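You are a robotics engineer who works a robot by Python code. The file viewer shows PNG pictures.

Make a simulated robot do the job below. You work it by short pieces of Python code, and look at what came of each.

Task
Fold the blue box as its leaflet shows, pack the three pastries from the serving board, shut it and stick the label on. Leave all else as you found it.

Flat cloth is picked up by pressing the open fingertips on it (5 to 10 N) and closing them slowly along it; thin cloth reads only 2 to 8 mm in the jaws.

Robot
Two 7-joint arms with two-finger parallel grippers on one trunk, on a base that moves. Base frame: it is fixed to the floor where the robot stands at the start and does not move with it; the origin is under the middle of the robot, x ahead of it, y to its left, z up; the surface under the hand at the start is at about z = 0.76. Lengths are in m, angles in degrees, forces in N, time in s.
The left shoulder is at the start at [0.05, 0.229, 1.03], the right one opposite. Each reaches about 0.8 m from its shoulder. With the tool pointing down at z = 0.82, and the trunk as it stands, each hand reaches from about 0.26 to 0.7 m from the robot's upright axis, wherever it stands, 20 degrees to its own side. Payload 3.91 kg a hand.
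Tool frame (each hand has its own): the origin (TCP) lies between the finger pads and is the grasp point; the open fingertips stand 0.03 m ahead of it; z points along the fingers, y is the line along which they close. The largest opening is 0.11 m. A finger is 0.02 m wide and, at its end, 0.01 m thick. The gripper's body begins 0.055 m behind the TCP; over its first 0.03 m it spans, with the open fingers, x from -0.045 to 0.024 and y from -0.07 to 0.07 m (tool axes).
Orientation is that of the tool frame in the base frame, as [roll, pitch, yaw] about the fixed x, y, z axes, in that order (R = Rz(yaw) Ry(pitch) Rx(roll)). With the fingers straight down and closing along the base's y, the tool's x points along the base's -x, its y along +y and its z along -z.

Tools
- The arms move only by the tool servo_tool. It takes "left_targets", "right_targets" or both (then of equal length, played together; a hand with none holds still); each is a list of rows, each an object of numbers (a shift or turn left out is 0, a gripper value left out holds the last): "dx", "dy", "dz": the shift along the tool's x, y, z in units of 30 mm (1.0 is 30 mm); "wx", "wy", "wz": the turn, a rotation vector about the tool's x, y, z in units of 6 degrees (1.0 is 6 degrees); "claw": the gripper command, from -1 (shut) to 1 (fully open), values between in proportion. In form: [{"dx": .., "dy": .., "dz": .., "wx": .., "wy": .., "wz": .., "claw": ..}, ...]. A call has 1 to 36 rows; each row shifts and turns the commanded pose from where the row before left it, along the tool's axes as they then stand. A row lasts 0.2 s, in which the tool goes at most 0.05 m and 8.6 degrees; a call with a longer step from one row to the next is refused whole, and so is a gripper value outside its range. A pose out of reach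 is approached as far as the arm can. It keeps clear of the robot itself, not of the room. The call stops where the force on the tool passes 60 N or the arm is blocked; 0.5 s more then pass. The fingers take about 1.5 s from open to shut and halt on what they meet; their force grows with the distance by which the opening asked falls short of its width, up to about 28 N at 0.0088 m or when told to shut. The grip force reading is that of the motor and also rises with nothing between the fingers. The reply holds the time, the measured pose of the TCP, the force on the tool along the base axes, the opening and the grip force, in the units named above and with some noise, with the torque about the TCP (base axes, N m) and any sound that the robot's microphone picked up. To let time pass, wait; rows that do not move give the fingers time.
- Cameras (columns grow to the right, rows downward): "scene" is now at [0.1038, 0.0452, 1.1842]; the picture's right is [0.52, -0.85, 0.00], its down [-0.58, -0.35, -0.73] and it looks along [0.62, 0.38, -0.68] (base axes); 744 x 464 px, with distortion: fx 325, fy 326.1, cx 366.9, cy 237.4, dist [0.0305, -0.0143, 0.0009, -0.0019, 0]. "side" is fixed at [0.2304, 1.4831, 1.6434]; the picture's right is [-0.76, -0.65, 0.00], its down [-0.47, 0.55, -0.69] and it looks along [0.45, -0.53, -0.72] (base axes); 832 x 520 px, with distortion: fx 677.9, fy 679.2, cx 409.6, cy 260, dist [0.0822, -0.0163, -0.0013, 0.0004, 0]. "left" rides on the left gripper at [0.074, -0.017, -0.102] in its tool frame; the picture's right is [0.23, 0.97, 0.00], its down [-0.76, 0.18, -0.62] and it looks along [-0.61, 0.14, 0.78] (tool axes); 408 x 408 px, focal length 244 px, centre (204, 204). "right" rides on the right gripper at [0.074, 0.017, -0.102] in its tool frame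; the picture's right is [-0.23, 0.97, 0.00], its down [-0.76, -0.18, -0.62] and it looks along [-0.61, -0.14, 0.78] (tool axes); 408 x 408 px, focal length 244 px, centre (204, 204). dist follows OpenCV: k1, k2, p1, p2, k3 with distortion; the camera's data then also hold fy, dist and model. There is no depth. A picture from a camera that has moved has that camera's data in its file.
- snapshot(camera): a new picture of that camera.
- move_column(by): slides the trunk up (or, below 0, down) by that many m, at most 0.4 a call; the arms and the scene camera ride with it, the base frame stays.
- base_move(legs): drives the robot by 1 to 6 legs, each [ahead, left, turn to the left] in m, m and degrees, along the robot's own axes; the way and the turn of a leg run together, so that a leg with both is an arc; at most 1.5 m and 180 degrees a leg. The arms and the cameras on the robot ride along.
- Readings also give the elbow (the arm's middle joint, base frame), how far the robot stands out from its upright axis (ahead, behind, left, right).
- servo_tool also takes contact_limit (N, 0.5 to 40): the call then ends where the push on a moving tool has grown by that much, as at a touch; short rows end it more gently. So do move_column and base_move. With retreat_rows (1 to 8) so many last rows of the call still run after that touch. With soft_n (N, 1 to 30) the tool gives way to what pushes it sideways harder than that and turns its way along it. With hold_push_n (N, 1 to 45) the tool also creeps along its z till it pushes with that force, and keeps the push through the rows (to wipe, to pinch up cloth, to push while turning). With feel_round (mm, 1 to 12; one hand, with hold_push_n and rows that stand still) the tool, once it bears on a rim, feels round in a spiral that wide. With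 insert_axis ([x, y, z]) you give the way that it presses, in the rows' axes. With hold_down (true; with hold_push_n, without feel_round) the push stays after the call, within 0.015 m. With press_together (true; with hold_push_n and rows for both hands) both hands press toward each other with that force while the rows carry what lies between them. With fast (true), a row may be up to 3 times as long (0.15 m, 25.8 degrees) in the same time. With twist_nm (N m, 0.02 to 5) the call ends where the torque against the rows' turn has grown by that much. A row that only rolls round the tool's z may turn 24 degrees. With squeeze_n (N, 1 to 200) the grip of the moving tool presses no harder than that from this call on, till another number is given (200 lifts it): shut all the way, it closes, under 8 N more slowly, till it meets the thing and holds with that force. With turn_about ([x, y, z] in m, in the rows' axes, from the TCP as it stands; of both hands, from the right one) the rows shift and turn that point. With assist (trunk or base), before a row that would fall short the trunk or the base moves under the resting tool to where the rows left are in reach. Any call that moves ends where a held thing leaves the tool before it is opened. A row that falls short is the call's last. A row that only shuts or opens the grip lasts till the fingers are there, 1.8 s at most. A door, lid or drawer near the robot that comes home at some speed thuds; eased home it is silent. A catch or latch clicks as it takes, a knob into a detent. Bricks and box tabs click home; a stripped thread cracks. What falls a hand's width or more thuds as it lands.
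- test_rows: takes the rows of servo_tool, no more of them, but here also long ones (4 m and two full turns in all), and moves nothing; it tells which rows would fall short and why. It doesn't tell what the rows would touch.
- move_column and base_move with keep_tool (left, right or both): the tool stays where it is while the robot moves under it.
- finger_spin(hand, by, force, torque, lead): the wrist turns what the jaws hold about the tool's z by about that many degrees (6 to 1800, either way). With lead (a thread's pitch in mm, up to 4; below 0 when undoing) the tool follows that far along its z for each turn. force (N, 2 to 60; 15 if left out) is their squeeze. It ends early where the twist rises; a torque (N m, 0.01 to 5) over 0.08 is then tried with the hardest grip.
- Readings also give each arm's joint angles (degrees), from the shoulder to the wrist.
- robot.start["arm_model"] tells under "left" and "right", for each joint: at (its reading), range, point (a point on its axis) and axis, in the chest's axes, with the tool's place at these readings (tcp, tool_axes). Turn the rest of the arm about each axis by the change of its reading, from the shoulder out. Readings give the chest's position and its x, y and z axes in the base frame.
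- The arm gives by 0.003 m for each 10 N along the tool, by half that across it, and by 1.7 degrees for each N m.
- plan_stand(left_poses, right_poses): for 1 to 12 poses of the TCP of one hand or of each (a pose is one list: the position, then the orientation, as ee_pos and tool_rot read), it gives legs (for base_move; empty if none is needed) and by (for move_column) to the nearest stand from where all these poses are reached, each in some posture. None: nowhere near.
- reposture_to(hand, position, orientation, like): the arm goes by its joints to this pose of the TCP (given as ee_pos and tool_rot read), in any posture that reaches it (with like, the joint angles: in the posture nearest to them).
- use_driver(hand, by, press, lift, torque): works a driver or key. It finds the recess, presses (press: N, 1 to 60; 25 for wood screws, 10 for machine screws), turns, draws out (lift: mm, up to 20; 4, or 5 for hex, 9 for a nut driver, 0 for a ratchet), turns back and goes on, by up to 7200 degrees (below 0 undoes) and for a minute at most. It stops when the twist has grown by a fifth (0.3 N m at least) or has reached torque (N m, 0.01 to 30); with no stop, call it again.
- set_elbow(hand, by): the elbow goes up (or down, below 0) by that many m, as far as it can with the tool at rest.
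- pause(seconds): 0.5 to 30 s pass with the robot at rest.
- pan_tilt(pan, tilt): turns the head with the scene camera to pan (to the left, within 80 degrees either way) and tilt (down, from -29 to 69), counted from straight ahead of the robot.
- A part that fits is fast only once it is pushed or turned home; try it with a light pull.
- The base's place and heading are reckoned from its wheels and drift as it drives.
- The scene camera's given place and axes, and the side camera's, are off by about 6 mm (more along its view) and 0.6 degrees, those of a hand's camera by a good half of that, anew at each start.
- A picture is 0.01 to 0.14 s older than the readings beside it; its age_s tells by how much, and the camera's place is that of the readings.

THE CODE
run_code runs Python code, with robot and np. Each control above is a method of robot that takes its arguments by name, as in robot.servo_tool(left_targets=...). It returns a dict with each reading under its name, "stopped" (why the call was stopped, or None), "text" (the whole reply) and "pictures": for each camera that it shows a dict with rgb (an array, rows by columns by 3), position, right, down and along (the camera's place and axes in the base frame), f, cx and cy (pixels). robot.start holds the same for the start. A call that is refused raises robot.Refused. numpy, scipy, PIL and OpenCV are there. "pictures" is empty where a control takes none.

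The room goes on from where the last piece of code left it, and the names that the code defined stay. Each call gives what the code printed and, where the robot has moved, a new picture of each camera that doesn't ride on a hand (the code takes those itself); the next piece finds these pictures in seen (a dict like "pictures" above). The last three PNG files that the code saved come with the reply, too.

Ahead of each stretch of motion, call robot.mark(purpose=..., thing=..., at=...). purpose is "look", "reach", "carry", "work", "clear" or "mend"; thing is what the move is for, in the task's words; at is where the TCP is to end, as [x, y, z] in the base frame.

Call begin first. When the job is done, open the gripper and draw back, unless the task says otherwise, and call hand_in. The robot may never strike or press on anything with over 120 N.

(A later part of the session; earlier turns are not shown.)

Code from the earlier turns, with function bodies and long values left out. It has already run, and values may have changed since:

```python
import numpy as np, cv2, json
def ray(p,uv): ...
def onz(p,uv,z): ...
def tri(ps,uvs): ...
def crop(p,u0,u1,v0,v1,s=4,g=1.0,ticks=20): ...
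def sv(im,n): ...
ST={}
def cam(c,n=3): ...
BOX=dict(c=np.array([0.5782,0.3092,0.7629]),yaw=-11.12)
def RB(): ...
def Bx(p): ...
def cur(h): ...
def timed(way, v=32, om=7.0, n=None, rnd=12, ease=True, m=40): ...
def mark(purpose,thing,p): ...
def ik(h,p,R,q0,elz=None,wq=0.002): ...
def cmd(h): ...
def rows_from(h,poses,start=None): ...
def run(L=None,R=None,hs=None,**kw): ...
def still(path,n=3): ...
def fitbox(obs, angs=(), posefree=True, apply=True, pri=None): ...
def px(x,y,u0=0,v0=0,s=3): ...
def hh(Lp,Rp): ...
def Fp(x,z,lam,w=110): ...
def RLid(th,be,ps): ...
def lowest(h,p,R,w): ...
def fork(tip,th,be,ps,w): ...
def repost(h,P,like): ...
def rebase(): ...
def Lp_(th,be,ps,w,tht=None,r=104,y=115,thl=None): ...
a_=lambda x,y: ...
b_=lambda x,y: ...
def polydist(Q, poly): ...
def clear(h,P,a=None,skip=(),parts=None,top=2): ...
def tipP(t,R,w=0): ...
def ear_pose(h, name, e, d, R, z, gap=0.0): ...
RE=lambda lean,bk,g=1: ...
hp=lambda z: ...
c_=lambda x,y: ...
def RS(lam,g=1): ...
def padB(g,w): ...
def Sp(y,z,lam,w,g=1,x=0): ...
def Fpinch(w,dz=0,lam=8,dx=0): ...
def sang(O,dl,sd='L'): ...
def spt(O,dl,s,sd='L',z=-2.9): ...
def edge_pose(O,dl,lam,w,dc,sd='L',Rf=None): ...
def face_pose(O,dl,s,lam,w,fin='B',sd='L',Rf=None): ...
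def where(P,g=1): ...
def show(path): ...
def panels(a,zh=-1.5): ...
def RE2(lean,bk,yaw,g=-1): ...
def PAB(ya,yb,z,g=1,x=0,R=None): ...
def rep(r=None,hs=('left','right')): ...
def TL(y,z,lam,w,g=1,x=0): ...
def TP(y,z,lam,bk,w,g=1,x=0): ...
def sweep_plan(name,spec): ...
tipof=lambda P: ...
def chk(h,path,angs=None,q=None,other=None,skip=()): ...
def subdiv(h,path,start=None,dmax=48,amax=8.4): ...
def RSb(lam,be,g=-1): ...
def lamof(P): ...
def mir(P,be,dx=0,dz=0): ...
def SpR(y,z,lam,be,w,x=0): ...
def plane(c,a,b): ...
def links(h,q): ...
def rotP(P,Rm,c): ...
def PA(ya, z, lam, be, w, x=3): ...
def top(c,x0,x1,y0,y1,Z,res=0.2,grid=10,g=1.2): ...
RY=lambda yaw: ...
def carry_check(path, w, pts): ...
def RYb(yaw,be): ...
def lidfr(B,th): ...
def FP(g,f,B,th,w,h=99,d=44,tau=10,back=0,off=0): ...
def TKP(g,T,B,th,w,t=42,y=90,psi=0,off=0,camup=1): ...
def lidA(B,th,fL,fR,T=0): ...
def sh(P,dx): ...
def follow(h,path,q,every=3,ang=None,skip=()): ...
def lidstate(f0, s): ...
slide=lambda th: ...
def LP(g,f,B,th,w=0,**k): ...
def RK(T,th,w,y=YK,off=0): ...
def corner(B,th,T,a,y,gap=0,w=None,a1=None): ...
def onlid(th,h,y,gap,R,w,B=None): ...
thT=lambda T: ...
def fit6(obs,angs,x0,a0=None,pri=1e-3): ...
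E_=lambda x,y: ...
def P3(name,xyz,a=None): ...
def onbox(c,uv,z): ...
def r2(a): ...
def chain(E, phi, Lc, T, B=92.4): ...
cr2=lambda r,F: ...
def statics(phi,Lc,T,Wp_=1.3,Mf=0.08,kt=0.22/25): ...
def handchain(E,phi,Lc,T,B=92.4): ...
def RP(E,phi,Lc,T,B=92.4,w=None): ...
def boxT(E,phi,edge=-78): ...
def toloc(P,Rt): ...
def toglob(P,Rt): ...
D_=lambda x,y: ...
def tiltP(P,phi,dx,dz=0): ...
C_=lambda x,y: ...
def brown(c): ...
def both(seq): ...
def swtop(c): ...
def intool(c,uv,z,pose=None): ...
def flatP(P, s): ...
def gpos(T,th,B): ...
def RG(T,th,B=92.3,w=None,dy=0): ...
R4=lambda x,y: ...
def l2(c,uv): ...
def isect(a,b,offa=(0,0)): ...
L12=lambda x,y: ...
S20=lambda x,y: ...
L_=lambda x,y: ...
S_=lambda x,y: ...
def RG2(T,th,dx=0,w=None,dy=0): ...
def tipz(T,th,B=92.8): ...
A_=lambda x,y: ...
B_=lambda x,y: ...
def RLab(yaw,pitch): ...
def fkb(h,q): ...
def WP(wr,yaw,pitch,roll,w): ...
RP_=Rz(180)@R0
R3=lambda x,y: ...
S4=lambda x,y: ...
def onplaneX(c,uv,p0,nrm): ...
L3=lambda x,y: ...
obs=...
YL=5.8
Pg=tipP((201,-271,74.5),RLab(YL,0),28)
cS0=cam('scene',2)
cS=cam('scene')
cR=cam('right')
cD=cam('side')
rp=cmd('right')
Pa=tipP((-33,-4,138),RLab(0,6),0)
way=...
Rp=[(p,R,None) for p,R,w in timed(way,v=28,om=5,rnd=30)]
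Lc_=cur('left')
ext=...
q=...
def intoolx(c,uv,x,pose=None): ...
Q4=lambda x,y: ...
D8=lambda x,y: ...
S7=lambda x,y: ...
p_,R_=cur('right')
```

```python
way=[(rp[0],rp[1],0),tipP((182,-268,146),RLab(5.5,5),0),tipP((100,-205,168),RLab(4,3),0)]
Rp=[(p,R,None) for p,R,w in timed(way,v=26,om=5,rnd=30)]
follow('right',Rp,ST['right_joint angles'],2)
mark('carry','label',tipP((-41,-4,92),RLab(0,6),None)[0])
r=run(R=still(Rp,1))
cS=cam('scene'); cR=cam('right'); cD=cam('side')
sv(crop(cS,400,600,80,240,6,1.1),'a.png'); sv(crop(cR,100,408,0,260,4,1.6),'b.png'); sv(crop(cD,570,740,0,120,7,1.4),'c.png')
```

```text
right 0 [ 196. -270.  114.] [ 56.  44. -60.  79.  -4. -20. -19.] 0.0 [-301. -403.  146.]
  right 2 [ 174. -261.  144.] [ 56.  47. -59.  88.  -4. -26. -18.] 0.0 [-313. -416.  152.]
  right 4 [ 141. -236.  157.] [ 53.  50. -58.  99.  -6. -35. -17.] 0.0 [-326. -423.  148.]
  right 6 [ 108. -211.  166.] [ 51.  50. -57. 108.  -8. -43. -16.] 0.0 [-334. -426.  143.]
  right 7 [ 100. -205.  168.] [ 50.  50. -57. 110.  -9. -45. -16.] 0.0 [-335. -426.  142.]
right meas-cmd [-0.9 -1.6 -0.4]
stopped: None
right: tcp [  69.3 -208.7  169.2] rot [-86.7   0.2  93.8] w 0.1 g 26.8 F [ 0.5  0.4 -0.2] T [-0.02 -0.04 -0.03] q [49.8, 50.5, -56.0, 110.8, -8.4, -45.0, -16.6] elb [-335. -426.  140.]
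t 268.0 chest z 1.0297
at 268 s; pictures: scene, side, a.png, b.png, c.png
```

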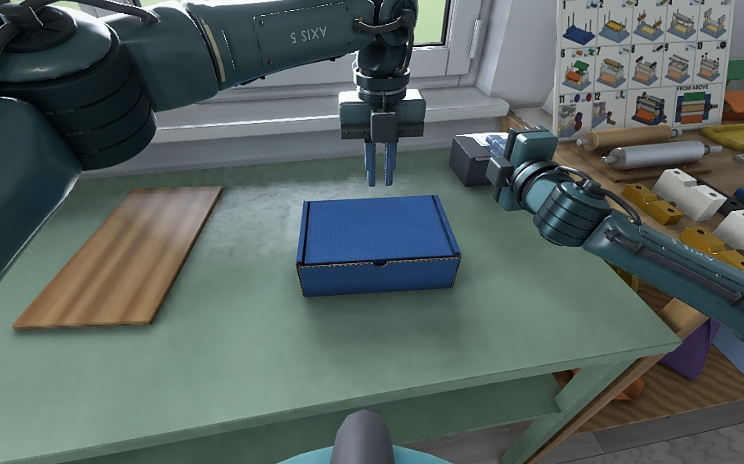

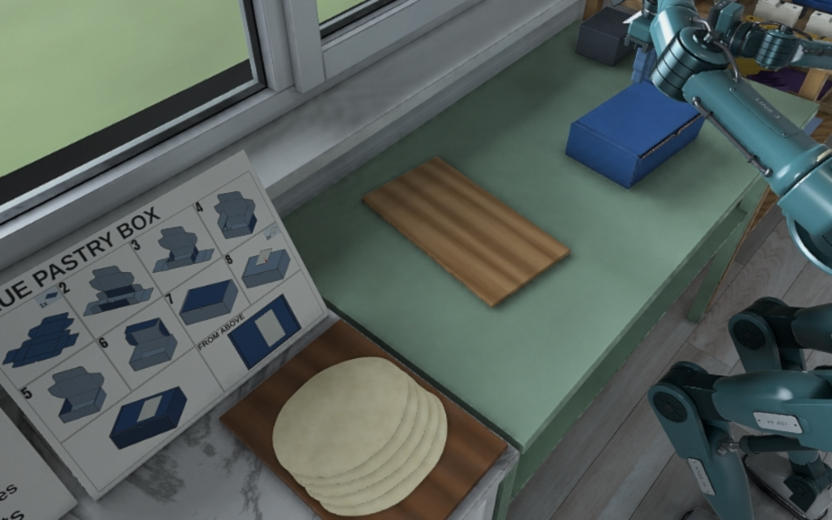

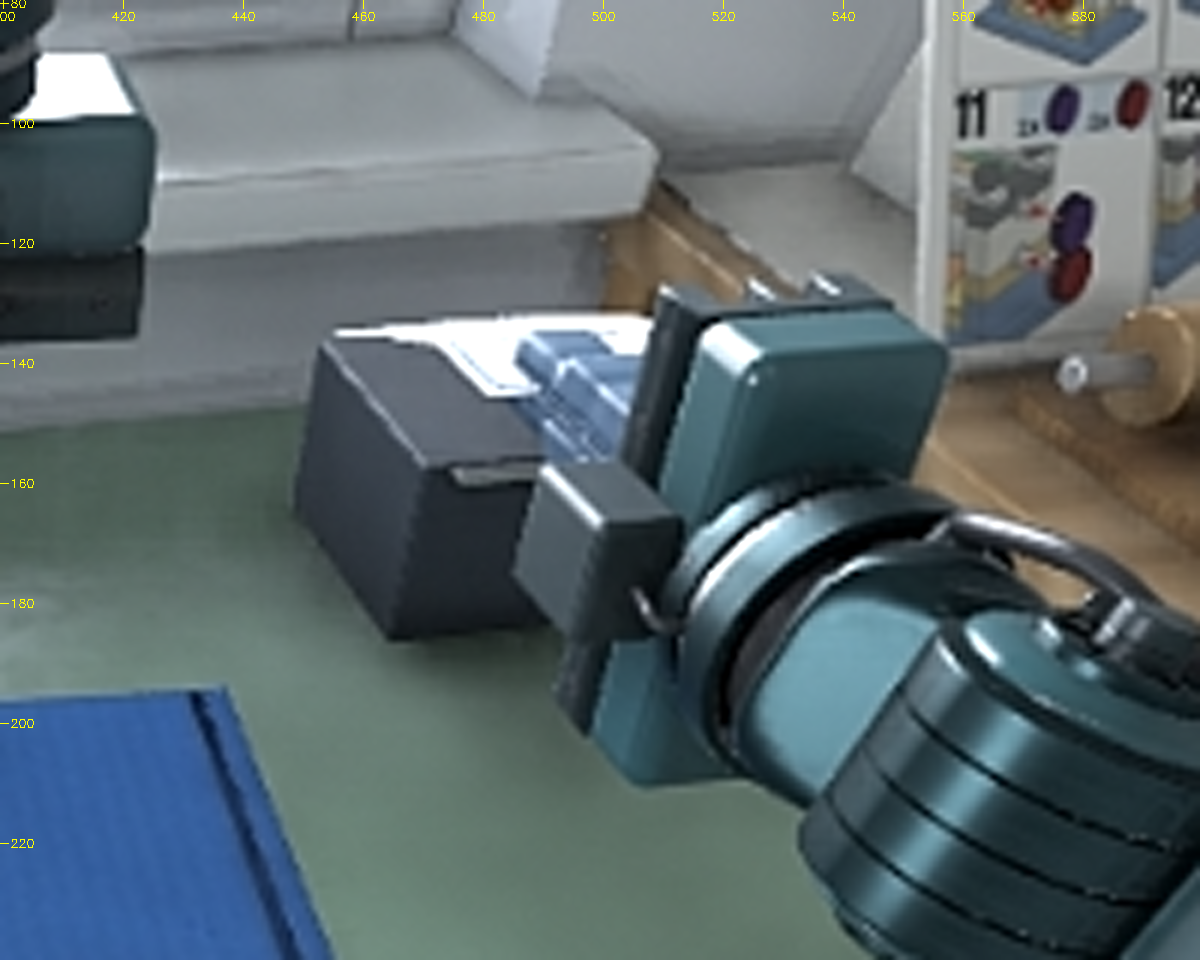

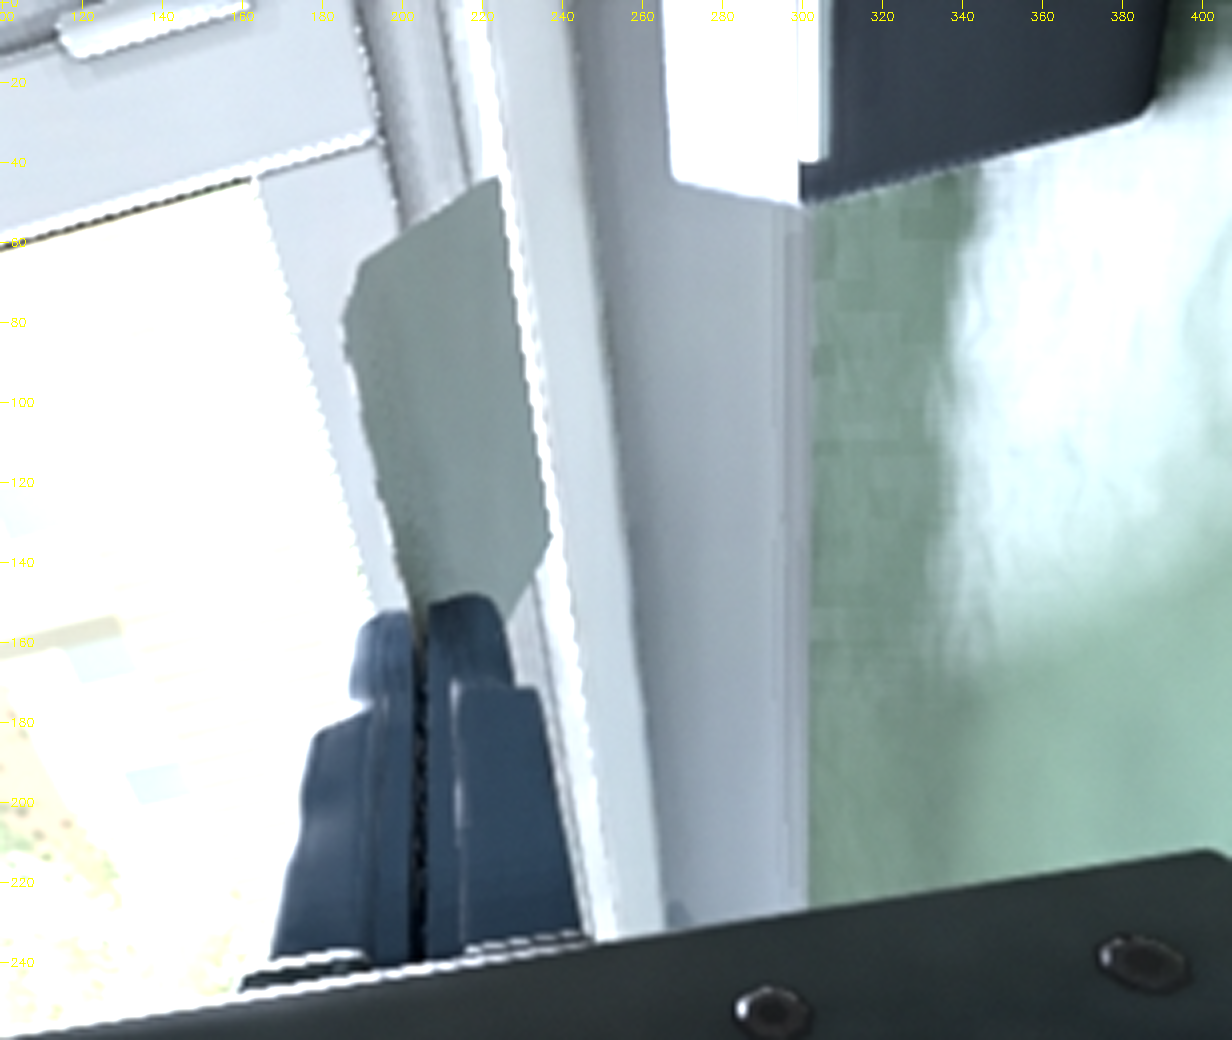

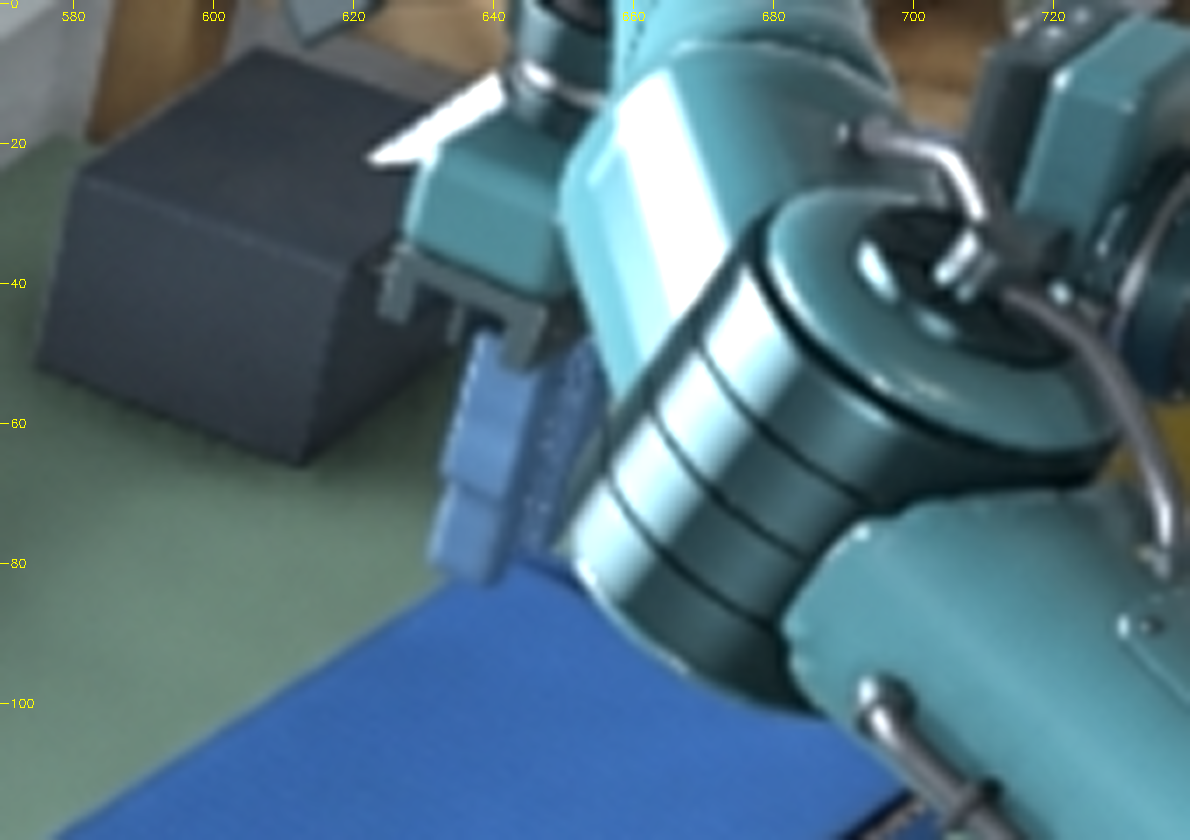

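```python
p_,R_=cur('right')
X,e=tri([cS,cD,cR],[[px(333,333,400,80,6)],[px(367,159,570,0,7)],[Q4(553,540)]]); print(np.round(Bx(X),1),np.round(R_.T@(Bx(X)-p_),1),np.round(np.array(e)*1000,1))
print([np.round(intoolx(cR,[Q4(500,176)],x),1) for x in(51,52,53)])
fitbox(obs,('F','B','lid'))
rp=cmd('right'); lp=cmd('left')
Pa=tipP((-35,-3,121),RLab(0,4),0)
way=[(rp[0],rp[1],0),tipP((5,-105,150),RLab(1.5,4),0),tipP((-32,-20,130),RLab(0,4),0),Pa]
Rp=[(p,R,None) for p,R,w in timed(way,v=28,om=5,rnd=25)]; n=len(Rp)
Lp=timed([(lp[0],lp[1],16),tipP((42,-18,134),RP_,16)],v=10,n=n)
q=ST['right_joint angles']
for P,PL in zip(Rp,Lp):
    q,e,el=ik('right',P[0],P[1],q); print(np.round(tipof((P[0],P[1],0))),np.round(q),e,el,hh(PL,(P[0],P[1],0)),'far edge',np.round(P[0]+P[1]@np.array([14,27,122.])))
follow('left',Lp,ST['left_joint angles'],5)
```

```text
[ 187.6 -175.6  137.7] [-25.2  24.4 121.9] [1.7 1.  1. ]
[array([ 51. ,  24.4, 121.3]), array([ 52. ,  23.9, 111.5]), array([ 53. ,  23.5, 101.7])]
shift [-0.4 -1.   0.2] {'F': np.float64(86.1), 'B': np.float64(92.1), 'lid': np.float64(89.4)} res [-1.  -0.3  1.4 -0.2  1.   1.  -1.4  1.   0.6  1.   1.1 -0.3 -0.4  0.6 -0.1 -1.3 -1.4  0.3  0.1  0.6 -0.8  1.1  0.6 -0.8  0.5 -0.2  0.2  0.3 -0.3
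  0.8]
[  92. -196.  166.] [ 49.  50. -56. 112. -10. -47. -16.] 0.0 [-337. -422.  136.] (np.float64(91.5), 'body', 'body') far edge [ 183. -204.  135.]
[  76. -180.  164.] [ 48.  49. -57. 116. -12. -51. -16.] 0.0 [-336. -418.  130.] (np.float64(76.8), 'body', 'body') far edge [ 167. -189.  131.]
[  58. -161.  160.] [ 46.  47. -57. 120. -14. -56. -16.] 0.0 [-335. -412.  121.] (np.float64(66.7), 'body', 'body') far edge [ 149. -170.  128.]
[  40. -142.  157.] [ 45.  45. -59. 123. -16. -62. -17.] 0.0 [-332. -403.  112.] (np.float64(61.1), 'body', 'body') far edge [ 131. -152.  124.]
[  22. -123.  153.] [ 44.  42. -60. 126. -18. -67. -18.] 0.0 [-328. -393.  102.] (np.float64(65.3), 'body', 'body') far edge [ 113. -134.  120.]
[   6. -103.  149.] [ 43.  39. -62. 128. -21. -72. -19.] 0.0 [-323. -378.   90.] (np.float64(60.5), 'fp', 'fm') far edge [  97. -115.  116.]
[ -6. -80. 144.] [ 42.  35. -64. 128. -25. -76. -20.] 0.0 [-316. -359.   77.] (np.float64(46.8), 'fp', 'fm') far edge [ 84. -93. 111.]
[-16. -57. 139.] [ 42.  30. -67. 128. -28. -80. -20.] 0.0 [-308. -337.   66.] (np.float64(45.3), 'fp', 'fm') far edge [ 74. -70. 105.]
[-26. -33. 133.] [ 41.  25. -69. 126. -32. -83. -21.] 0.0 [-303. -314.   55.] (np.float64(54.9), 'fp', 'fm') far edge [ 64. -47.  99.]
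[-33. -13. 126.] [ 40.  22. -71. 125. -35. -85. -21.] 0.0 [-300. -295.   47.] (np.float64(63.6), 'fm', 'fm') far edge [ 57. -27.  93.]
[-35.  -3. 121.] [ 40.  20. -72. 123. -36. -86. -21.] 0.0 [-299. -285.   43.] (np.float64(66.4), 'fm', 'fm') far edge [ 55. -17.  88.]
  left 0 [ 26.  -9. 140.] [ 105.   -1. -100.   51.  -72.   92.   55.] 0.0 [-160.  226.  345.]
  left 5 [ 35. -14. 137.] [ 104.   -3. -100.   46.  -72.   92.   53.] 0.0 [-161.  213.  340.]
  left 10 [ 42. -18. 134.] [ 104.   -6. -100.   42.  -72.   92.   51.] 0.0 [-163.  201.  335.]
at 268 s; pictures: none, as the robot has not moved
```

```python
mark('carry','label',tipP((-41,-4,90),RLab(0,6),None)[0])
r=run(L=still(Lp,2),R=still(Rp,2))
cS=cam('scene'); cR=cam('right'); cD=cam('side'); cL=cam('left')
sv(crop(cS,280,480,150,320,6,1.1),'a.png'); sv(crop(cL,0,408,0,270,3,1.1),'b.png'); sv(np.hstack([crop(cD,560,740,40,190,4,1.4),crop(cR,140,408,0,200,3,1.4)]),'c.png')
```

```text
left meas-cmd [ 1.4  0.1 -0.5]
right meas-cmd [ 1.4 -2.6 -3. ]
stopped: None
left: tcp [ 43.4 -17.9 163.5] rot [ -0.    0.  179.9] w 15.0 g 0.1 F [-0.2 -0.5 -0.3] T [ 0.04 -0.05  0.  ] q [103.5, -5.5, -100.3, 42.0, -72.5, 92.4, 50.5] elb [-163.  202.  334.]
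right: tcp [-63.6  -5.6 120.1] rot [-86.2  -0.1  89.9] w 0.1 g 27.4 F [0.1 0.2 0.1] T [ 0.   -0.01 -0.04] q [40.0, 20.0, -72.6, 123.1, -36.8, -85.6, -20.6] elb [-297. -285.   42.]
t 270.7 chest z 1.0299
at 271 s; pictures: scene, side, a.png, b.png, c.png
```

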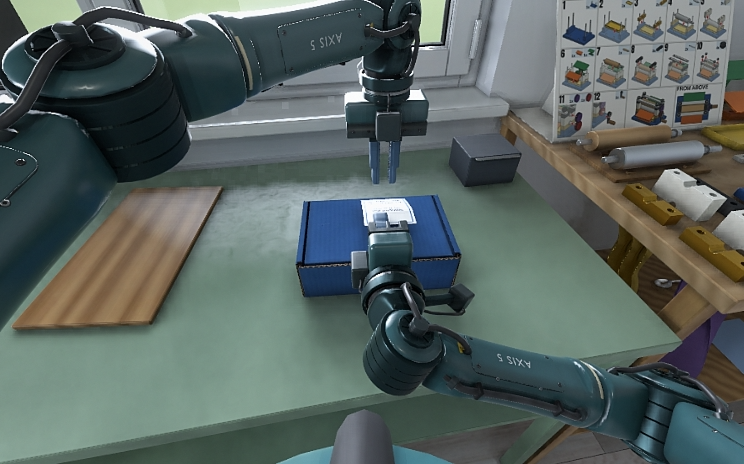

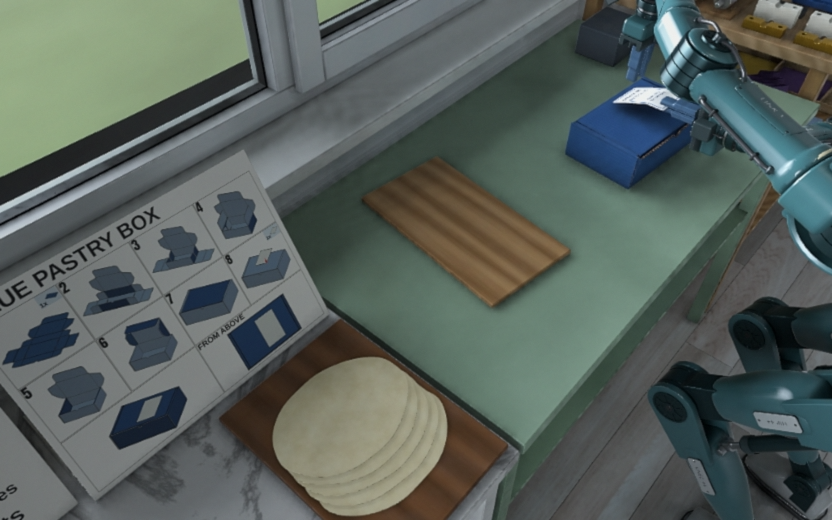

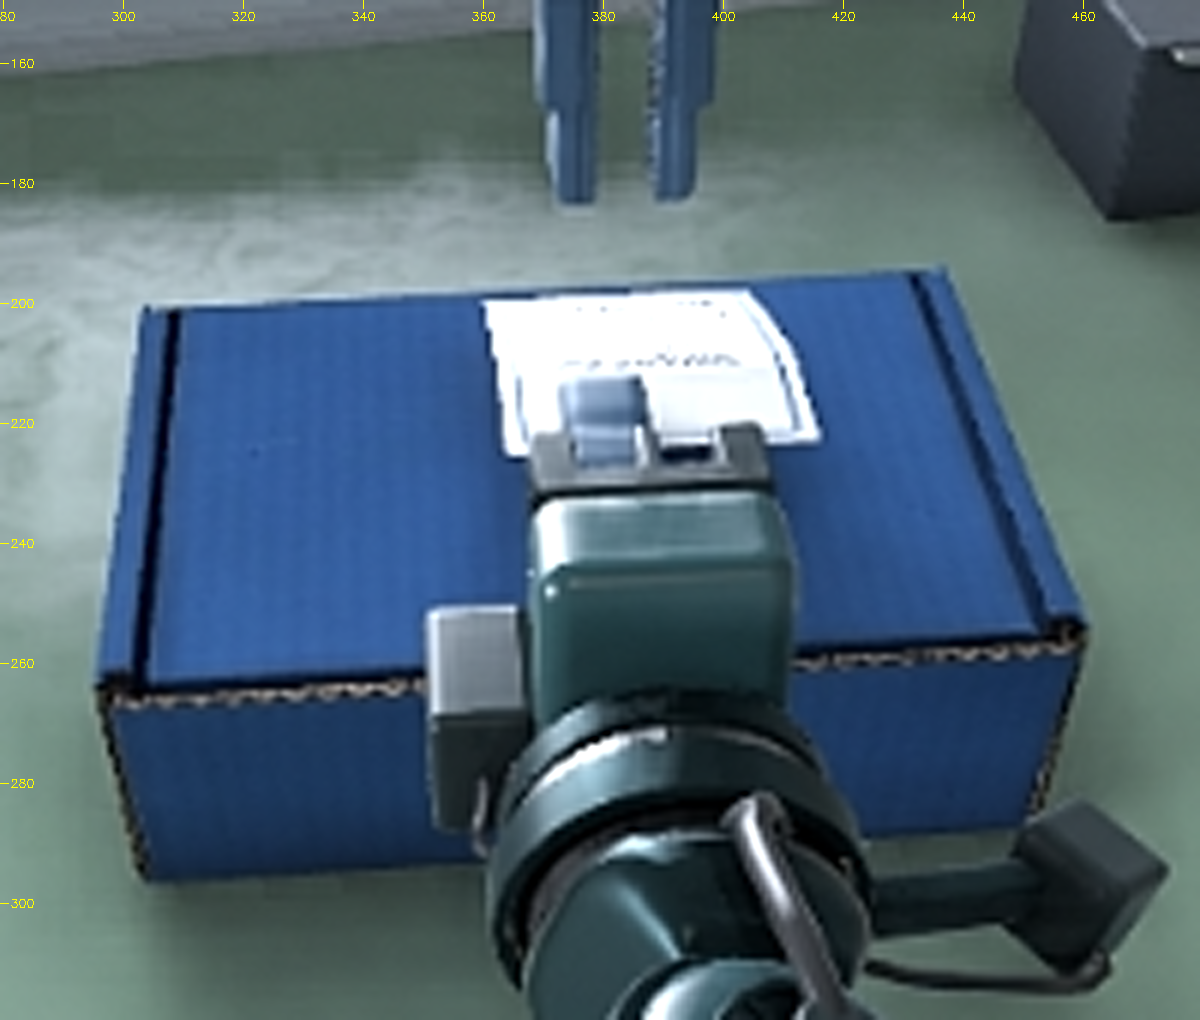

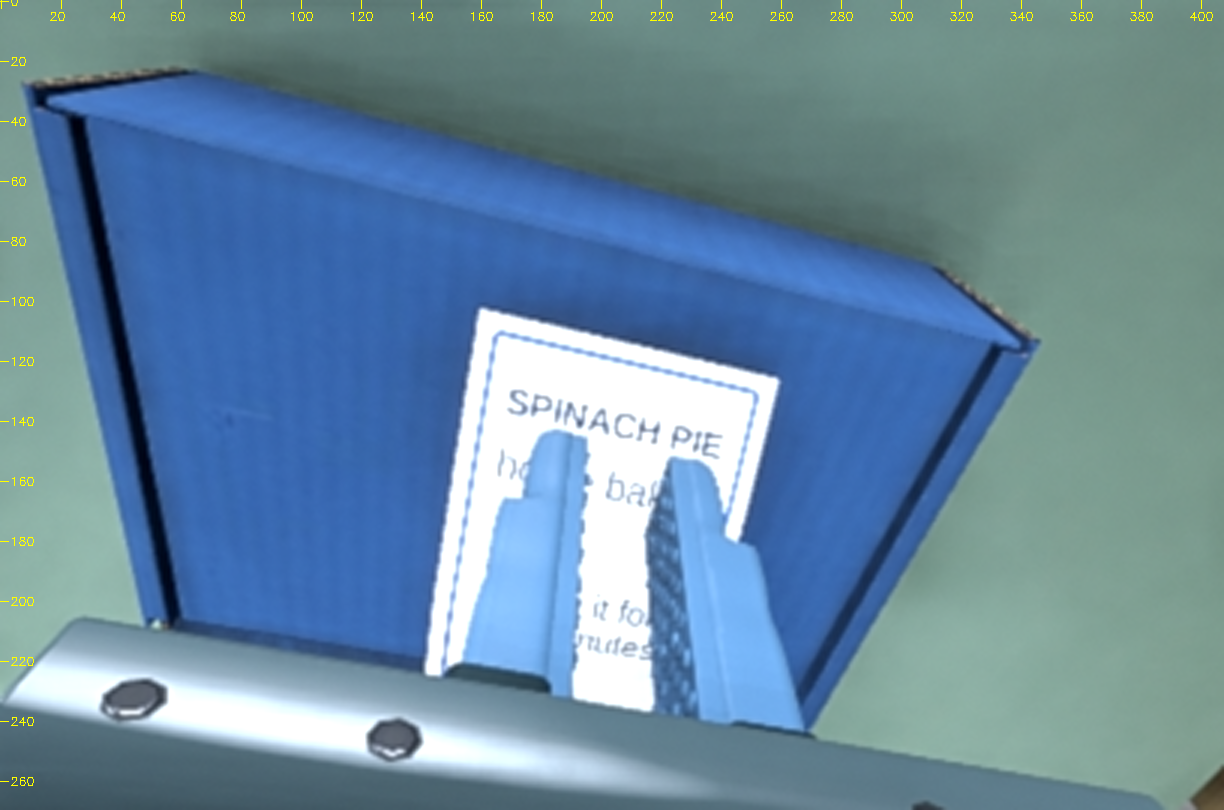

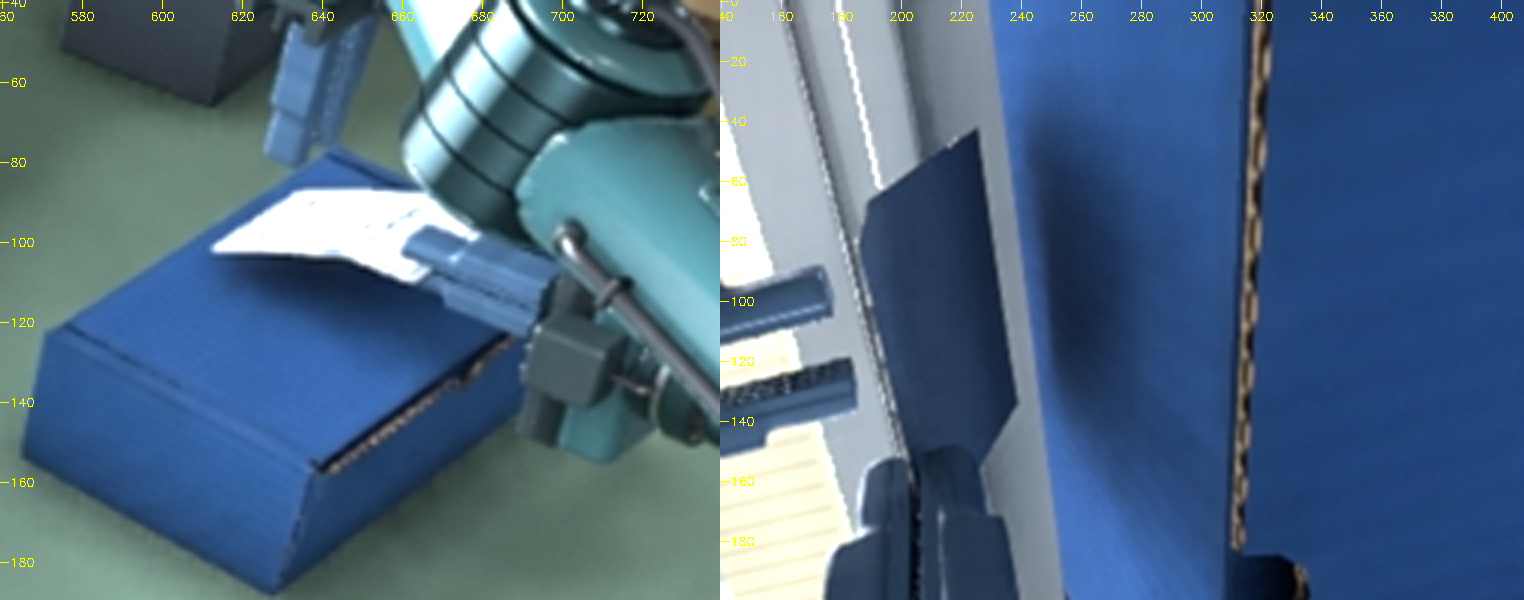

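```python
S6=lambda x,y:px(x,y,280,150,6); D4=lambda x,y:px(x,y,560,40,4)
Pt={}
for nm,a,b in(('fl',(484,301),(480,308)),('fr',(750,291),(780,379)),('lid bl',(181,311),(87,118)),('lid br',(908,274),(992,346)),('lid fl',(147,684),(183,622))):
    X,e=tri([cS,cL],[[S6(*a)],[L3(*b)]]); Pt[nm]=Bx(X); print(nm,np.round(Pt[nm],1),np.round(np.array(e)*1000,1))
X,e=tri([cS,cD],[[S6(505,457)],[D4(415,284)]]); print('nl',np.round(Bx(X),1),np.round(np.array(e)*1000,1))
for nm,uv in(('nl',(505,457)),('nr',(822,440))): print(nm,np.round(Bx(onz(cS,[S6(*uv)],BOX['c'][2]+0.1193)[0]),1))
print('left edge',np.round(Bx(onz(cL,[L3(425,672)],BOX['c'][2]+0.1183)[0]),1))
for nm,uv,z in(('bl',(181,311),77),('br',(908,274),77),('fl',(147,684),74),('fr',(1040,633),74)): print('lid',nm,np.round(Bx(onz(cS,[S6(*uv)],BOX['c'][2]+z/1000)[0]),1))
```

```text
fl [57.5 20.6 86.3] [0.3 0.3]
fr [ 56.9 -56.7  85.8] [0.7 0.7]
lid bl [ 74.6 110.6  74.9] [0.6 0.6]
lid br [  74.6 -109.2   76.8] [0.1 0.1]
lid fl [-75.  110.6  72.1] [0.1 0.1]
nl [-53.3  21.1 120.6] [0.1 0.1]
nl [-51.9  21.  119.3]
nr [-51.4 -55.7 119.3]
left edge [-33.9  20.9 118.3]
lid bl [ 72.1 110.8  77. ]
lid br [  74.4 -109.2   77. ]
lid fl [-76.8 110.2  74. ]
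lid fr [ -75.9 -110.3   74. ]
at 271 s; pictures: none, as the robot has not moved
```

```python
rp=cmd('right'); t0=tipof((rp[0],rp[1],0)); print(t0)
Rp=[tipP(t0+np.array(d),RLab(0.2,p),None) for d,p in(((0.2,-0.5,-3),4),((0.4,-0.8,-8),4),((-0.4,-0.8,-13),4.5),((-1.7,-0.8,-18),5.2),((-2.8,-0.8,-23),6),((-3.5,-0.8,-27.5),6.7),((-3.8,-0.8,-30),7))]
lp=cmd('left')
Lp=[tipP((42-0.4*k,-18.5,z),RP_,None) for k,z in enumerate((133,129,122,112,101,91,84))]
mark('carry','label',Rp[-1][0])
r=run(L=Lp,R=Rp)
assert not r.get('stopped')
cL=cam('left',2); cD=cam('side',2)
sv(crop(cL,0,408,0,270,3,1.1),'b.png'); sv(crop(cD,560,740,40,190,6,1.4),'c.png')
for nm,z in(('z',76.3),): 
    im=np.asarray(cL['rgb'],np.float32); m=(im.min(2)>200)&(np.arange(408)[:,None]<140); ys,xs=np.nonzero(m); print(m.sum())
```

```text
[-35.  -3. 121.]
left meas-cmd [1.9 0.5 0.1]
right meas-cmd [ 1.5 -1.2 -1. ]
stopped: None
left: tcp [ 41.5 -18.  114.1] rot [ -0.    0.  179.9] w 15.0 g 0.1 F [0.6 0.2 0.1] T [0. 0. 0.] q [99.2, -4.3, -102.1, 45.8, -74.6, 87.4, 52.6] elb [-158.  205.  313.]
right: tcp [-67.   -5.1  93.7] rot [-82.7   0.1  89.9] w 0.1 g 27.3 F [ 0.   1.4 -1. ] T [ 0.   -0.02  0.  ] q [37.6, 20.5, -73.1, 121.9, -36.2, -84.9, -19.5] elb [-310. -288.   36.]
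t 272.6 chest z 1.0299
980
at 273 s; pictures: scene, side, b.png, c.png
```

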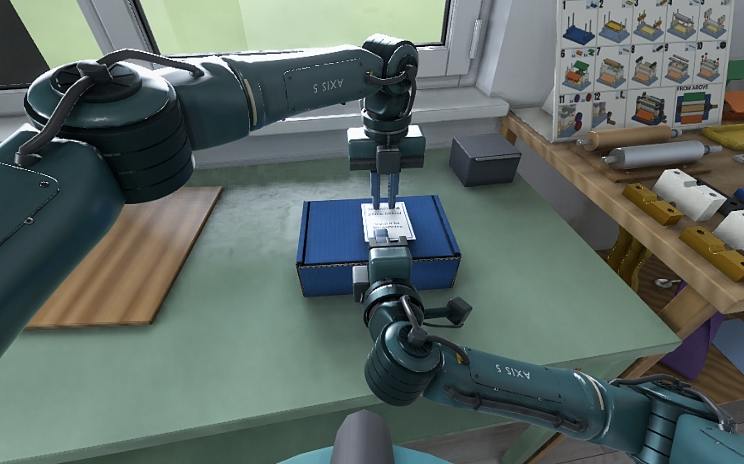

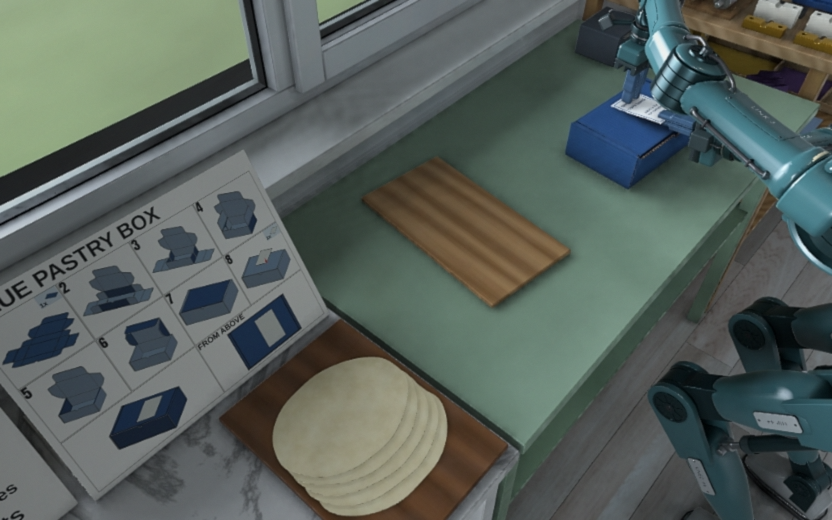

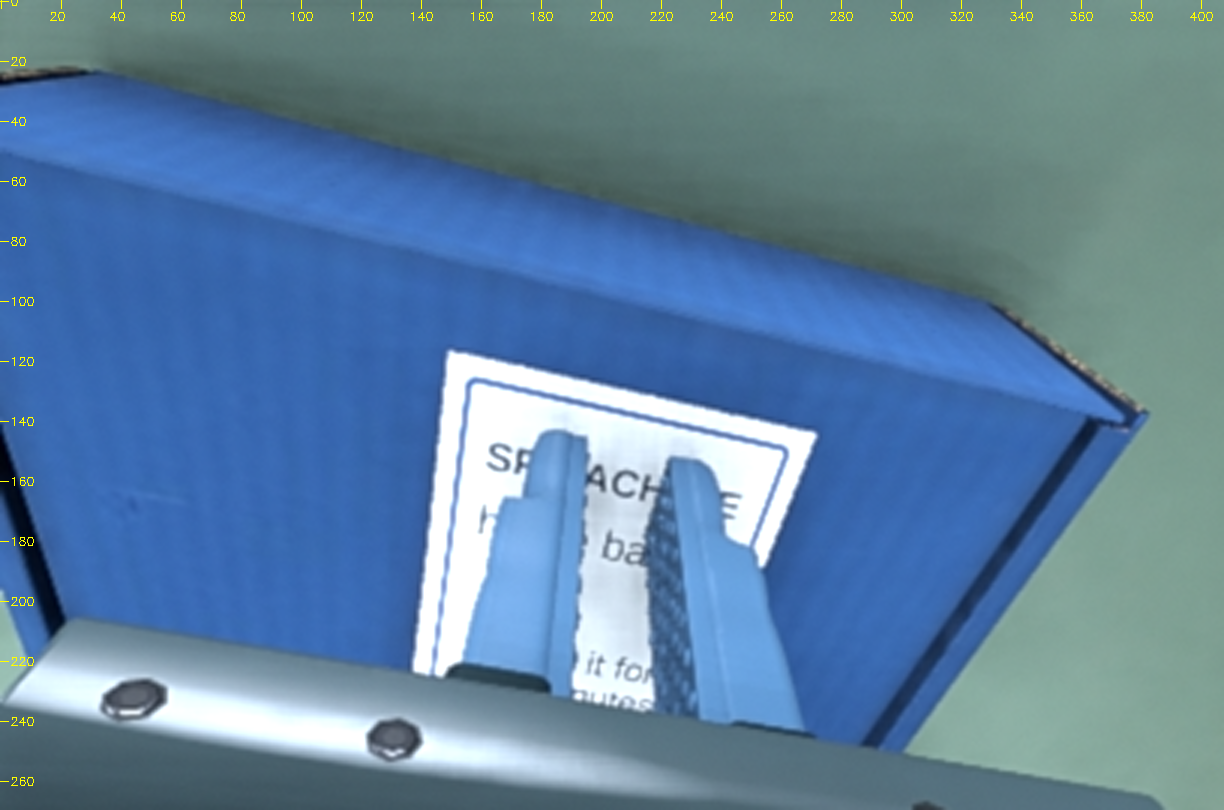

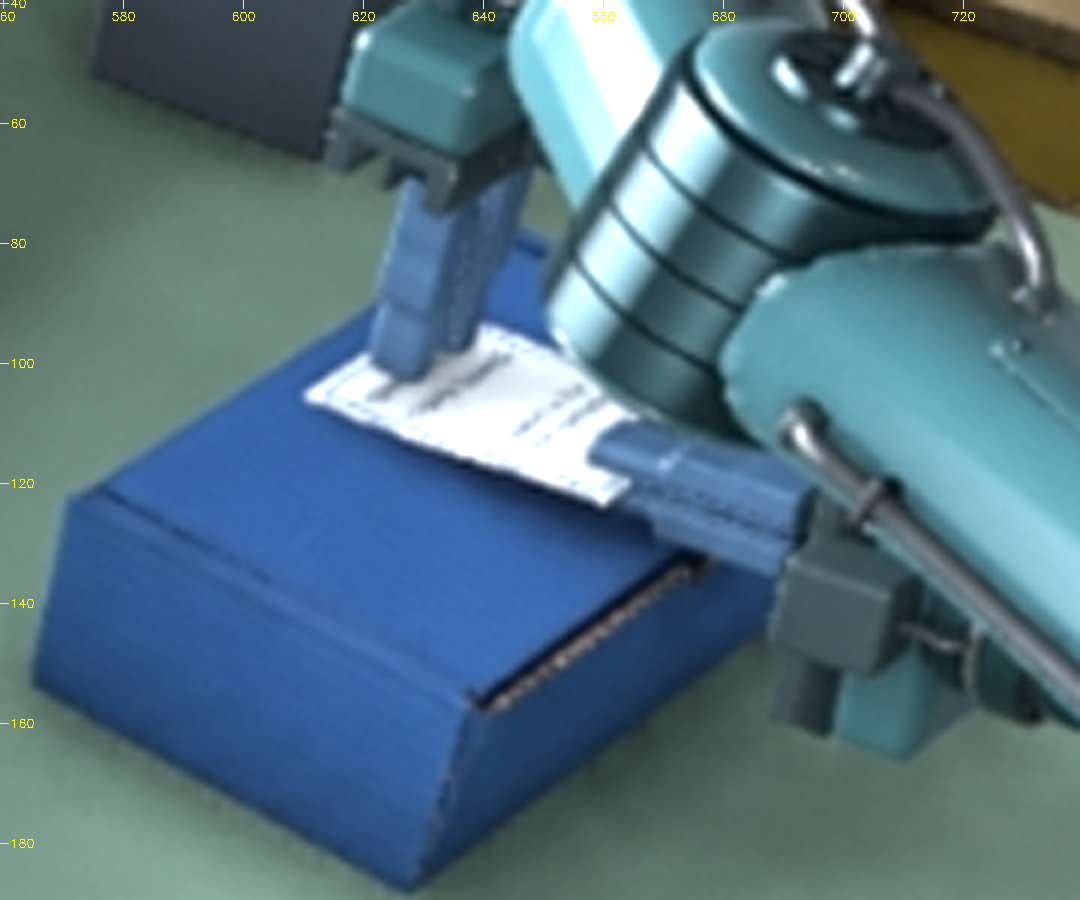

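```python
for nm,uv in(('fl',(448,350)),('fr',(817,433)),('lid br',(1085,418)),('lid back',(300,222)),('lid right',(865,742))): print(nm,np.round(Bx(onz(cL,[L3(*uv)],BOX['c'][2]+0.0763)[0]),1))
Lp=[tipP((39.4,-18.5,z),RP_,None) for z in (80,76.5,74,72)]
mark('work','label',Lp[-1][0])
r=run(L=still(Lp,2),hs=('left','right'))
cS=cam('scene'); cR=cam('right'); cD=cam('side')
sv(crop(cS,330,450,180,270,10,1.0),'a.png'); sv(crop(cR,140,300,0,200,5,1.6),'b.png'); sv(crop(cD,590,710,70,150,10,1.2),'c.png')
```

```text
fl [57.7 18.9 76.3]
fr [ 57.7 -57.   76.3]
lid br [  73.  -109.    76.3]
lid back [74.1 45.7 76.3]
lid right [ -28.8 -108.4   76.3]
left meas-cmd [ 0.6 -0.1  5.9]
stopped: None
left: tcp [ 40.  -18.6 107.9] rot [  0.2   0.5 180. ] w 15.0 g 0.3 F [-1.9 -0.7 11.8] T [ 0.04 -0.07  0.01] q [98.6, -3.9, -102.3, 46.7, -75.1, 86.3, 53.1] elb [-155.  210.  310.]
right: tcp [-66.8  -5.1  93.8] rot [-82.9   0.   90. ] w 0.1 g 28.1 F [ 2.   0.2 -0.4] T [0.01 0.02 0.01] q [37.6, 20.6, -73.1, 121.8, -36.2, -84.7, -19.4] elb [-310. -288.   36.]
t 273.9 chest z 1.03
at 274 s; pictures: scene, side, a.png, b.png, c.png
```

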